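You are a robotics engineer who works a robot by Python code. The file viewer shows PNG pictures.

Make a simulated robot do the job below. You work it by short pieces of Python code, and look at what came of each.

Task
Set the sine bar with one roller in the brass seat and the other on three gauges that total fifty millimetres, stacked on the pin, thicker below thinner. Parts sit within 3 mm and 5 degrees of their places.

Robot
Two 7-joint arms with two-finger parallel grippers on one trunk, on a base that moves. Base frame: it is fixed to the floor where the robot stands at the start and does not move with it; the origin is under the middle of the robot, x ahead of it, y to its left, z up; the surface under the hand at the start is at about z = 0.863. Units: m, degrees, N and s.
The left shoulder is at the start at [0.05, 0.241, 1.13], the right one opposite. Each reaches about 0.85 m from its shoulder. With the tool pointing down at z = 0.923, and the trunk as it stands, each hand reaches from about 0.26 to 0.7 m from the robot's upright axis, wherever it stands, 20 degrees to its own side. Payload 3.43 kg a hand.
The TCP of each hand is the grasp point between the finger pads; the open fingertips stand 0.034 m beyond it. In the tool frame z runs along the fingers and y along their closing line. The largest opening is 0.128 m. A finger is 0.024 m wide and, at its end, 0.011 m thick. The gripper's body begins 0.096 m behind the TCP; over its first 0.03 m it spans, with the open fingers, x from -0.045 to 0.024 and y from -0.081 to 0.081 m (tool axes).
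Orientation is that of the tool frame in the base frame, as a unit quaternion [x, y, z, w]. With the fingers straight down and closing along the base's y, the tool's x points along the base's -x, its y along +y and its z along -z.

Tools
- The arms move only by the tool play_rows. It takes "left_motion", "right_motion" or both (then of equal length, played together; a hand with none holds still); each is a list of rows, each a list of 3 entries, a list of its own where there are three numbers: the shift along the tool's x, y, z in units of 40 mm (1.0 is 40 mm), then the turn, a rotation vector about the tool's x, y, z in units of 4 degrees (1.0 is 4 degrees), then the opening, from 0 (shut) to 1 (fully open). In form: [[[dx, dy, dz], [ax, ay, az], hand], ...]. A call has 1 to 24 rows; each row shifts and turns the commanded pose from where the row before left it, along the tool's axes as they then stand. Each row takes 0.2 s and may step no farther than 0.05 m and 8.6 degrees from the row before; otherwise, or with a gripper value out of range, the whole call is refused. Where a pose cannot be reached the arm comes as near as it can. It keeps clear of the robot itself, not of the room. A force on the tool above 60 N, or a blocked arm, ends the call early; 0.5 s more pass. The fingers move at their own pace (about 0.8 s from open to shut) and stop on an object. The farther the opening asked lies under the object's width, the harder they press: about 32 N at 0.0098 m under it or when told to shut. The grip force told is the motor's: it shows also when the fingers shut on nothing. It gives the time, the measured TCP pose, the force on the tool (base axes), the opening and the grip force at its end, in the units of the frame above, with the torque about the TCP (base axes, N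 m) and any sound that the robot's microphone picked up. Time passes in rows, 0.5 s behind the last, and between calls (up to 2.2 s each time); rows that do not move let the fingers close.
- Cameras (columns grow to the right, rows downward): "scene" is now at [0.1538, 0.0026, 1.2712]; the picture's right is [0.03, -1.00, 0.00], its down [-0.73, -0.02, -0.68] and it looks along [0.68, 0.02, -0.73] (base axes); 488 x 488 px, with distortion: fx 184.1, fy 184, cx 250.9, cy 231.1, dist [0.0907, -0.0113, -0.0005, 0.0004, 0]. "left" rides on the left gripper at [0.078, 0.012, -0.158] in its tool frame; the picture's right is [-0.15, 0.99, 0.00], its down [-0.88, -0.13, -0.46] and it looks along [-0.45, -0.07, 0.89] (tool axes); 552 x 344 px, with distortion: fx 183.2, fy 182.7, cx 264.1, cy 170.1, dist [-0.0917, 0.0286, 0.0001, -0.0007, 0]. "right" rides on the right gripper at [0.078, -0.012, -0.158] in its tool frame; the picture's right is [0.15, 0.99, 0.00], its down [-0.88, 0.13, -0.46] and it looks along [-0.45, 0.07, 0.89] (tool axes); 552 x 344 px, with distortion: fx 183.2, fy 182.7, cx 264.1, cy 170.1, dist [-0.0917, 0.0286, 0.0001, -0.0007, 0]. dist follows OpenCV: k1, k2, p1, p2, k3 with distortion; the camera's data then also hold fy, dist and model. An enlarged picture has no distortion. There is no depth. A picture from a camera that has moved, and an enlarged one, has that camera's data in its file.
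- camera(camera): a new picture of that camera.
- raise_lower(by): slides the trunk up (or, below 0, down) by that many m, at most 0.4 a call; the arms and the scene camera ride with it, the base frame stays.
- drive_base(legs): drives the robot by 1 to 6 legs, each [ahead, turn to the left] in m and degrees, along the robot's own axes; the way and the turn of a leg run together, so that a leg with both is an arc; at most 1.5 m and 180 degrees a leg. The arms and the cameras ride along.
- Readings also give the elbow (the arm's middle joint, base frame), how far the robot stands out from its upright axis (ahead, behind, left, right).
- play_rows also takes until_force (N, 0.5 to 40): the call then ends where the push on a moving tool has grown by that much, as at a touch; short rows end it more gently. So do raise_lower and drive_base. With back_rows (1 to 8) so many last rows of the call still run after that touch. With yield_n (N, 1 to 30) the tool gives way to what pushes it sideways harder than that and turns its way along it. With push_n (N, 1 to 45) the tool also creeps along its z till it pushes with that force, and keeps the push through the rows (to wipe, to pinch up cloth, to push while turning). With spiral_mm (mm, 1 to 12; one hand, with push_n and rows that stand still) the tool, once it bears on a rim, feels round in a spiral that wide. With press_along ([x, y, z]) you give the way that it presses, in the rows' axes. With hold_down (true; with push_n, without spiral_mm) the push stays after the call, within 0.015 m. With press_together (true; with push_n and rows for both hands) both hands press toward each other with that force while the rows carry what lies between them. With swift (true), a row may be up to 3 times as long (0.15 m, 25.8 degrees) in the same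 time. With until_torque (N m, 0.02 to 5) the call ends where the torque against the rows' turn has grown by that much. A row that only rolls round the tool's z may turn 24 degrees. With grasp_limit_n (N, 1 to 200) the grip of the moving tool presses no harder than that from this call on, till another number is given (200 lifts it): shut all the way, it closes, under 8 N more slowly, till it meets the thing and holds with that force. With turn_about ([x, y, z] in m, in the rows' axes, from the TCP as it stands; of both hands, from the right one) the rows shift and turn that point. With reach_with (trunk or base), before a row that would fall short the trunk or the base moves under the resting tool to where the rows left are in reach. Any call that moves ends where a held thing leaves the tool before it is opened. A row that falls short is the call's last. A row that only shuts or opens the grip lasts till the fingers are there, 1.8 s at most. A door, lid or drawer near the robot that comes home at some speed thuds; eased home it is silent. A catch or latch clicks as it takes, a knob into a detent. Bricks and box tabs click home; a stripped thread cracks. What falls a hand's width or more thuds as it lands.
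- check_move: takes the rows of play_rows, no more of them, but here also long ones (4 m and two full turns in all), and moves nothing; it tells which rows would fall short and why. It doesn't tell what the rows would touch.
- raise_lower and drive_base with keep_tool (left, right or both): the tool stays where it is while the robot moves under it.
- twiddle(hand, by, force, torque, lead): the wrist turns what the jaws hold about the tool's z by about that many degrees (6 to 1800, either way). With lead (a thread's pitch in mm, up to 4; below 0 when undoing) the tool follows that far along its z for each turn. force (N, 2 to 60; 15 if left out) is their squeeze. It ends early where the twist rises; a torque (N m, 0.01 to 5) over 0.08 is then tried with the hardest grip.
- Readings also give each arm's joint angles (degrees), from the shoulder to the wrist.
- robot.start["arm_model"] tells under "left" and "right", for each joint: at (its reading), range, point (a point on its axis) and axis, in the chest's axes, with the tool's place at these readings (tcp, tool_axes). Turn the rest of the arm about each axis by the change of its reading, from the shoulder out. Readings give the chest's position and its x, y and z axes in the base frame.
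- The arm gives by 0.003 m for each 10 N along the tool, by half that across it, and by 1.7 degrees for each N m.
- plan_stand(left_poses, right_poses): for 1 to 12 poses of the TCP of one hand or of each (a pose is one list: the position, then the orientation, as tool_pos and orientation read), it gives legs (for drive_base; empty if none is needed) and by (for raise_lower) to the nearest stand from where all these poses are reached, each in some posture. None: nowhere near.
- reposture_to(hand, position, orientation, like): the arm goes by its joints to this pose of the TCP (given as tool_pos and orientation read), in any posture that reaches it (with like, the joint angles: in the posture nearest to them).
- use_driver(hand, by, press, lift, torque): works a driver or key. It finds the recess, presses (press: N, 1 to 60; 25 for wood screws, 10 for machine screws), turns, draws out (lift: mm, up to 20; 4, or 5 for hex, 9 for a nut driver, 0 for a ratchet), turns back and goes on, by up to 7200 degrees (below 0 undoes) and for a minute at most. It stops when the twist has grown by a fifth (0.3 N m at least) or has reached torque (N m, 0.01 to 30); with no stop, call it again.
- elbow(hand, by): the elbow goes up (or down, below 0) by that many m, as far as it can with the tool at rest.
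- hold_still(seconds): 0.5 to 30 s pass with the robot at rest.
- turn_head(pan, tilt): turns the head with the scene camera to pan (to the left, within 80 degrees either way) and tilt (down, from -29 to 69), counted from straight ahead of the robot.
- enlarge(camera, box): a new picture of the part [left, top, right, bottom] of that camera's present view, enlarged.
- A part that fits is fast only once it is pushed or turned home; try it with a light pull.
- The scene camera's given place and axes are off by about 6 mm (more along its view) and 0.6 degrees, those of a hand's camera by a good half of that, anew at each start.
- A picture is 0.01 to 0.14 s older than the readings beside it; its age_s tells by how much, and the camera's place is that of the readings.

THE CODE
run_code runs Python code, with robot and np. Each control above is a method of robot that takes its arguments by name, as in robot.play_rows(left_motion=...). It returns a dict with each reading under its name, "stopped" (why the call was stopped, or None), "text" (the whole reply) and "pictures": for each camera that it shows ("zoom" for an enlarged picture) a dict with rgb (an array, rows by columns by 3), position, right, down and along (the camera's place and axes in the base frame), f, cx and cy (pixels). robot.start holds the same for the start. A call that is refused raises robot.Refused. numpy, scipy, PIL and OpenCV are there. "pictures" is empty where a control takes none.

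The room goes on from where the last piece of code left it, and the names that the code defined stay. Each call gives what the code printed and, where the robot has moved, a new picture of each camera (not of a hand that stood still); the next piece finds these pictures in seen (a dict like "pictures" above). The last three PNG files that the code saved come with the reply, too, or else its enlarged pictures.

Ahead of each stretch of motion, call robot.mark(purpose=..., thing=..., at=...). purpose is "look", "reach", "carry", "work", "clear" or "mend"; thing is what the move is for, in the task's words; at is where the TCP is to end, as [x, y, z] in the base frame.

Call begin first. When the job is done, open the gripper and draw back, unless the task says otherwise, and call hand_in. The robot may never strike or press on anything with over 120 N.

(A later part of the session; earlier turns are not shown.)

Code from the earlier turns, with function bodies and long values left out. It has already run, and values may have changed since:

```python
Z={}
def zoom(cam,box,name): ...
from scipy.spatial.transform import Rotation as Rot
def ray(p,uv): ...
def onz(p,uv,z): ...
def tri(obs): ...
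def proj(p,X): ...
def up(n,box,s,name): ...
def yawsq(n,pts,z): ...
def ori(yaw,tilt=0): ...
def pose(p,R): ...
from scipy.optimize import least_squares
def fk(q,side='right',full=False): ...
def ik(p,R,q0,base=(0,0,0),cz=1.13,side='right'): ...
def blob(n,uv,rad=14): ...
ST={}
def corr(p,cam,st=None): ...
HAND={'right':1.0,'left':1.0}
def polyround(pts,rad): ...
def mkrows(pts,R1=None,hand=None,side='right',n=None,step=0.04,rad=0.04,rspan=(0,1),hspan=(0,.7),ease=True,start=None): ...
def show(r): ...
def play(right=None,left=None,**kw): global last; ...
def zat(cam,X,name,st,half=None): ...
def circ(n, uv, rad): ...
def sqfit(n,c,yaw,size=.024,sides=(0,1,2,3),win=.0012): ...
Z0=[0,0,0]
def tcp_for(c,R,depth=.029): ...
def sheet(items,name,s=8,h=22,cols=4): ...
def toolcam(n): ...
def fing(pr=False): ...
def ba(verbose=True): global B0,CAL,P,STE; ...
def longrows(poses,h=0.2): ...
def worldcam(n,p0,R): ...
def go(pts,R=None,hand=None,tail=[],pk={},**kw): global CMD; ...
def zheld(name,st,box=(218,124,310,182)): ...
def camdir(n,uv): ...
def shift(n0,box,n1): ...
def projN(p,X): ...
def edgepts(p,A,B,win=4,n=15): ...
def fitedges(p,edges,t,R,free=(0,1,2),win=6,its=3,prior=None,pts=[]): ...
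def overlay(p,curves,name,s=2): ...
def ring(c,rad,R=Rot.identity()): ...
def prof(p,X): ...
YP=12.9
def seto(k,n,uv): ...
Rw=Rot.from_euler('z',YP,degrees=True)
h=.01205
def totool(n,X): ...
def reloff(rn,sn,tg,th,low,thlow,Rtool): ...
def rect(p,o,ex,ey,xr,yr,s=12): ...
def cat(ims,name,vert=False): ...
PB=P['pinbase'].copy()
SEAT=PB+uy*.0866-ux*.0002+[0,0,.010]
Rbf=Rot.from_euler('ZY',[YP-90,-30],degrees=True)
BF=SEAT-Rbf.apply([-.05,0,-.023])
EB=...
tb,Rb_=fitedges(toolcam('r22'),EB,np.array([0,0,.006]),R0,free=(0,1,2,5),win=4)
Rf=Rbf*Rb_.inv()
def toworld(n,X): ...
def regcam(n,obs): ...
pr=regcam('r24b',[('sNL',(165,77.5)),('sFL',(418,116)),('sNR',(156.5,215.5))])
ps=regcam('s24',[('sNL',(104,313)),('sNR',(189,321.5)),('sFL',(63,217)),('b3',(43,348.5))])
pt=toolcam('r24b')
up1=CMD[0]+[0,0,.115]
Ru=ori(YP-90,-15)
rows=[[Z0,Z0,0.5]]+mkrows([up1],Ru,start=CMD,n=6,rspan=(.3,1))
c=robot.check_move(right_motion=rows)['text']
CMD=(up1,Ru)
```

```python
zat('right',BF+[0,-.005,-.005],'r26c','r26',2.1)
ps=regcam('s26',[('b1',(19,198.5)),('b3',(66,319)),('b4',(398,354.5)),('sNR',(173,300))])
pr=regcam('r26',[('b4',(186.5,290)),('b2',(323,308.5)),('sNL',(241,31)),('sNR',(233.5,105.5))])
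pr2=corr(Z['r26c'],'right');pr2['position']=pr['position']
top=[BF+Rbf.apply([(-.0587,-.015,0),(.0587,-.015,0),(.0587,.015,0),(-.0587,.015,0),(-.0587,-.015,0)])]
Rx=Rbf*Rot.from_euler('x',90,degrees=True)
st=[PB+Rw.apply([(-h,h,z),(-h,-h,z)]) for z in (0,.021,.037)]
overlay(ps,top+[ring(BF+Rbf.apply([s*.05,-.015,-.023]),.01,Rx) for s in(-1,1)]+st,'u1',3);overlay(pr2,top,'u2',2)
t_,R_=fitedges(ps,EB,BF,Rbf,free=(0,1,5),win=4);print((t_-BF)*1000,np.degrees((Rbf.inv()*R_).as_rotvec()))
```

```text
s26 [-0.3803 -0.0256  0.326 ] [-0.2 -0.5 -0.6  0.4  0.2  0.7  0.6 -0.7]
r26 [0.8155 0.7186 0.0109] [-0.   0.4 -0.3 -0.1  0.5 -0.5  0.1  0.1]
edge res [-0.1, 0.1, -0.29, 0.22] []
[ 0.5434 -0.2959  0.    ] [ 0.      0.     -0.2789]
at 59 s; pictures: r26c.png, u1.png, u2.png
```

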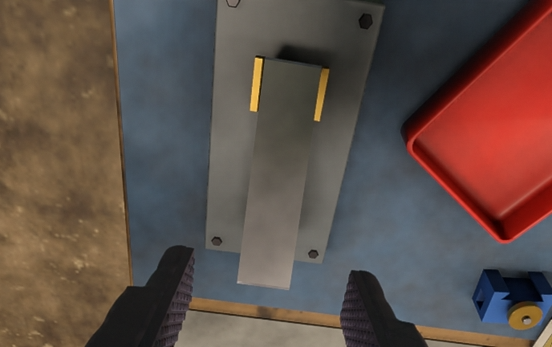

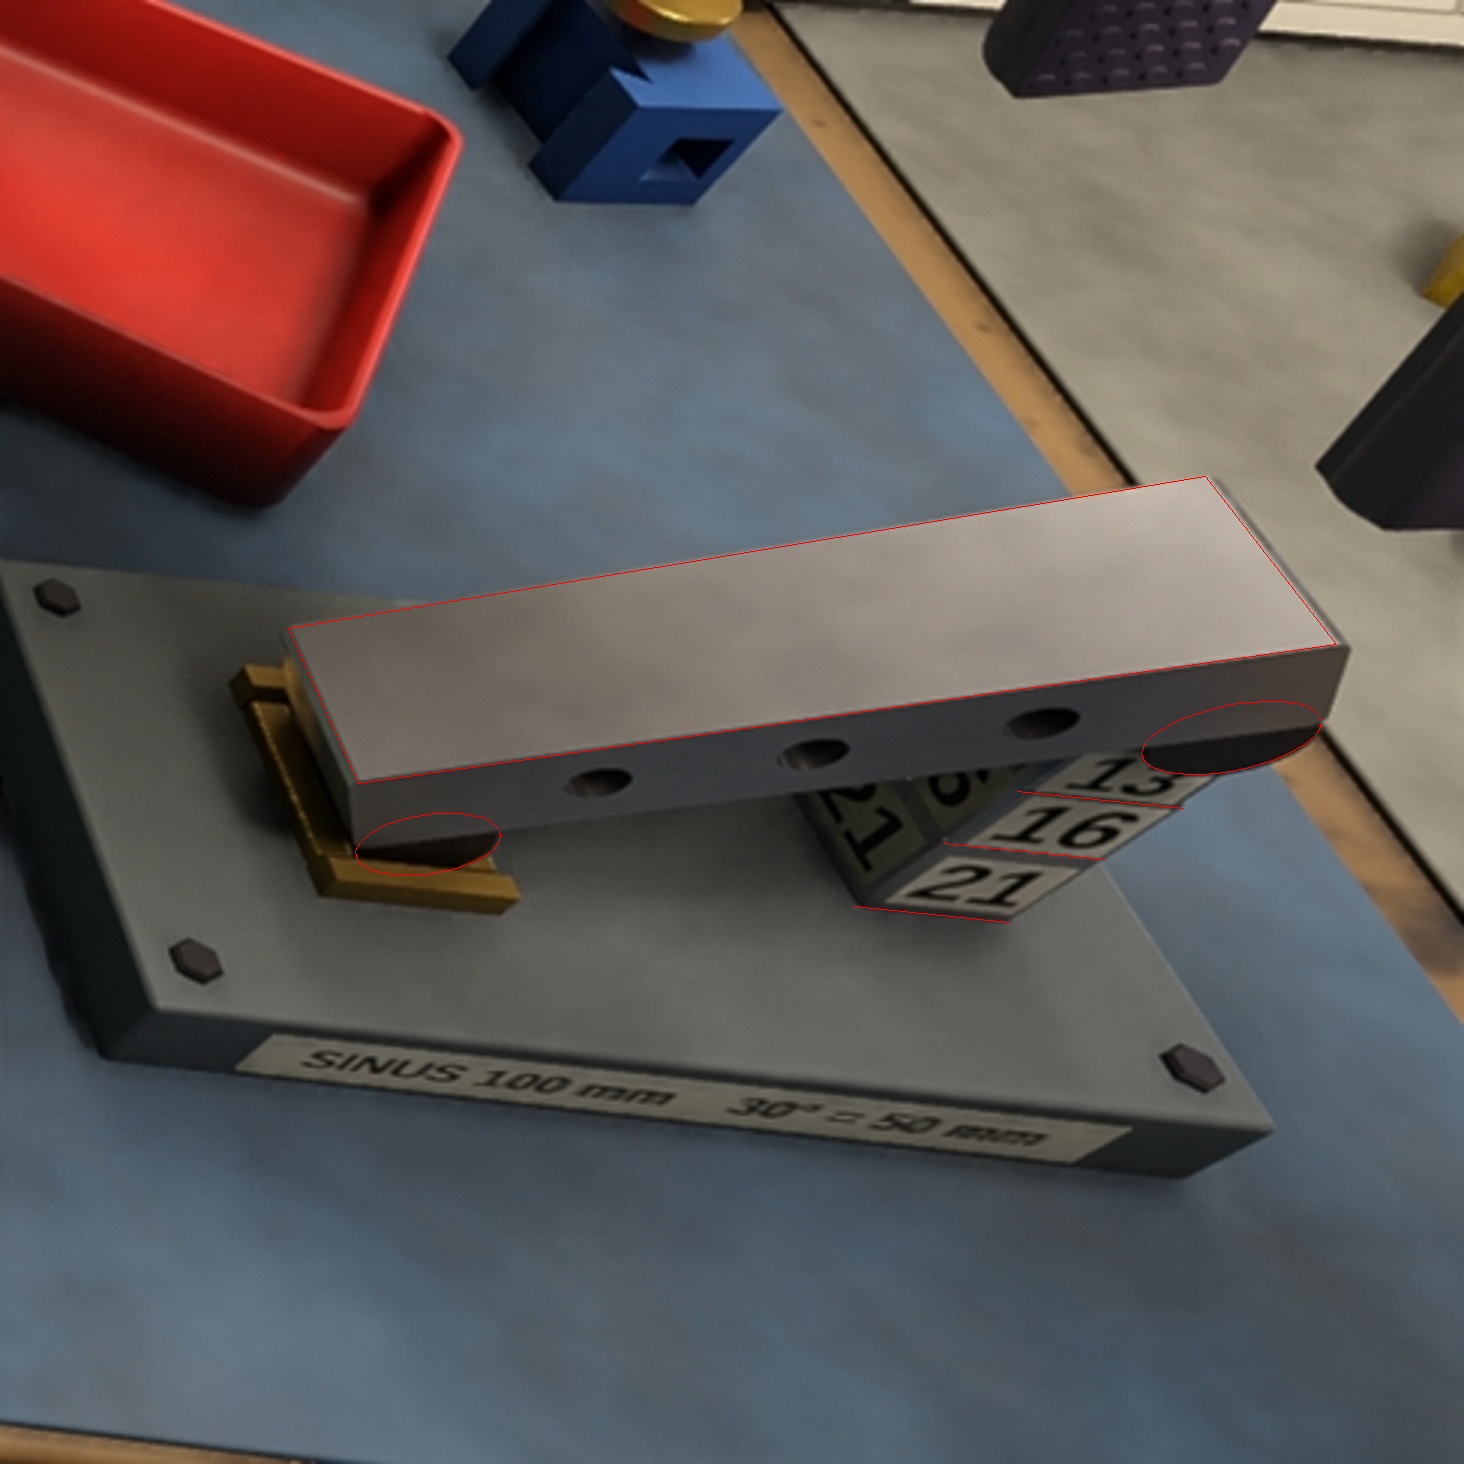

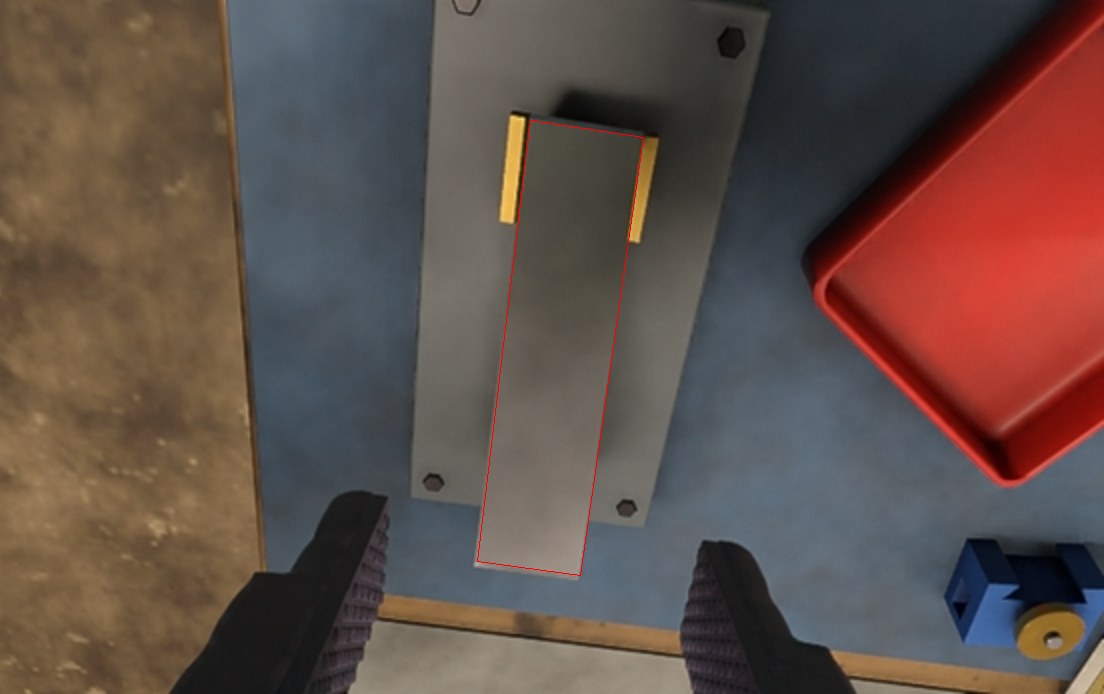

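Request:
hand_in()

```text
Handed in.
```

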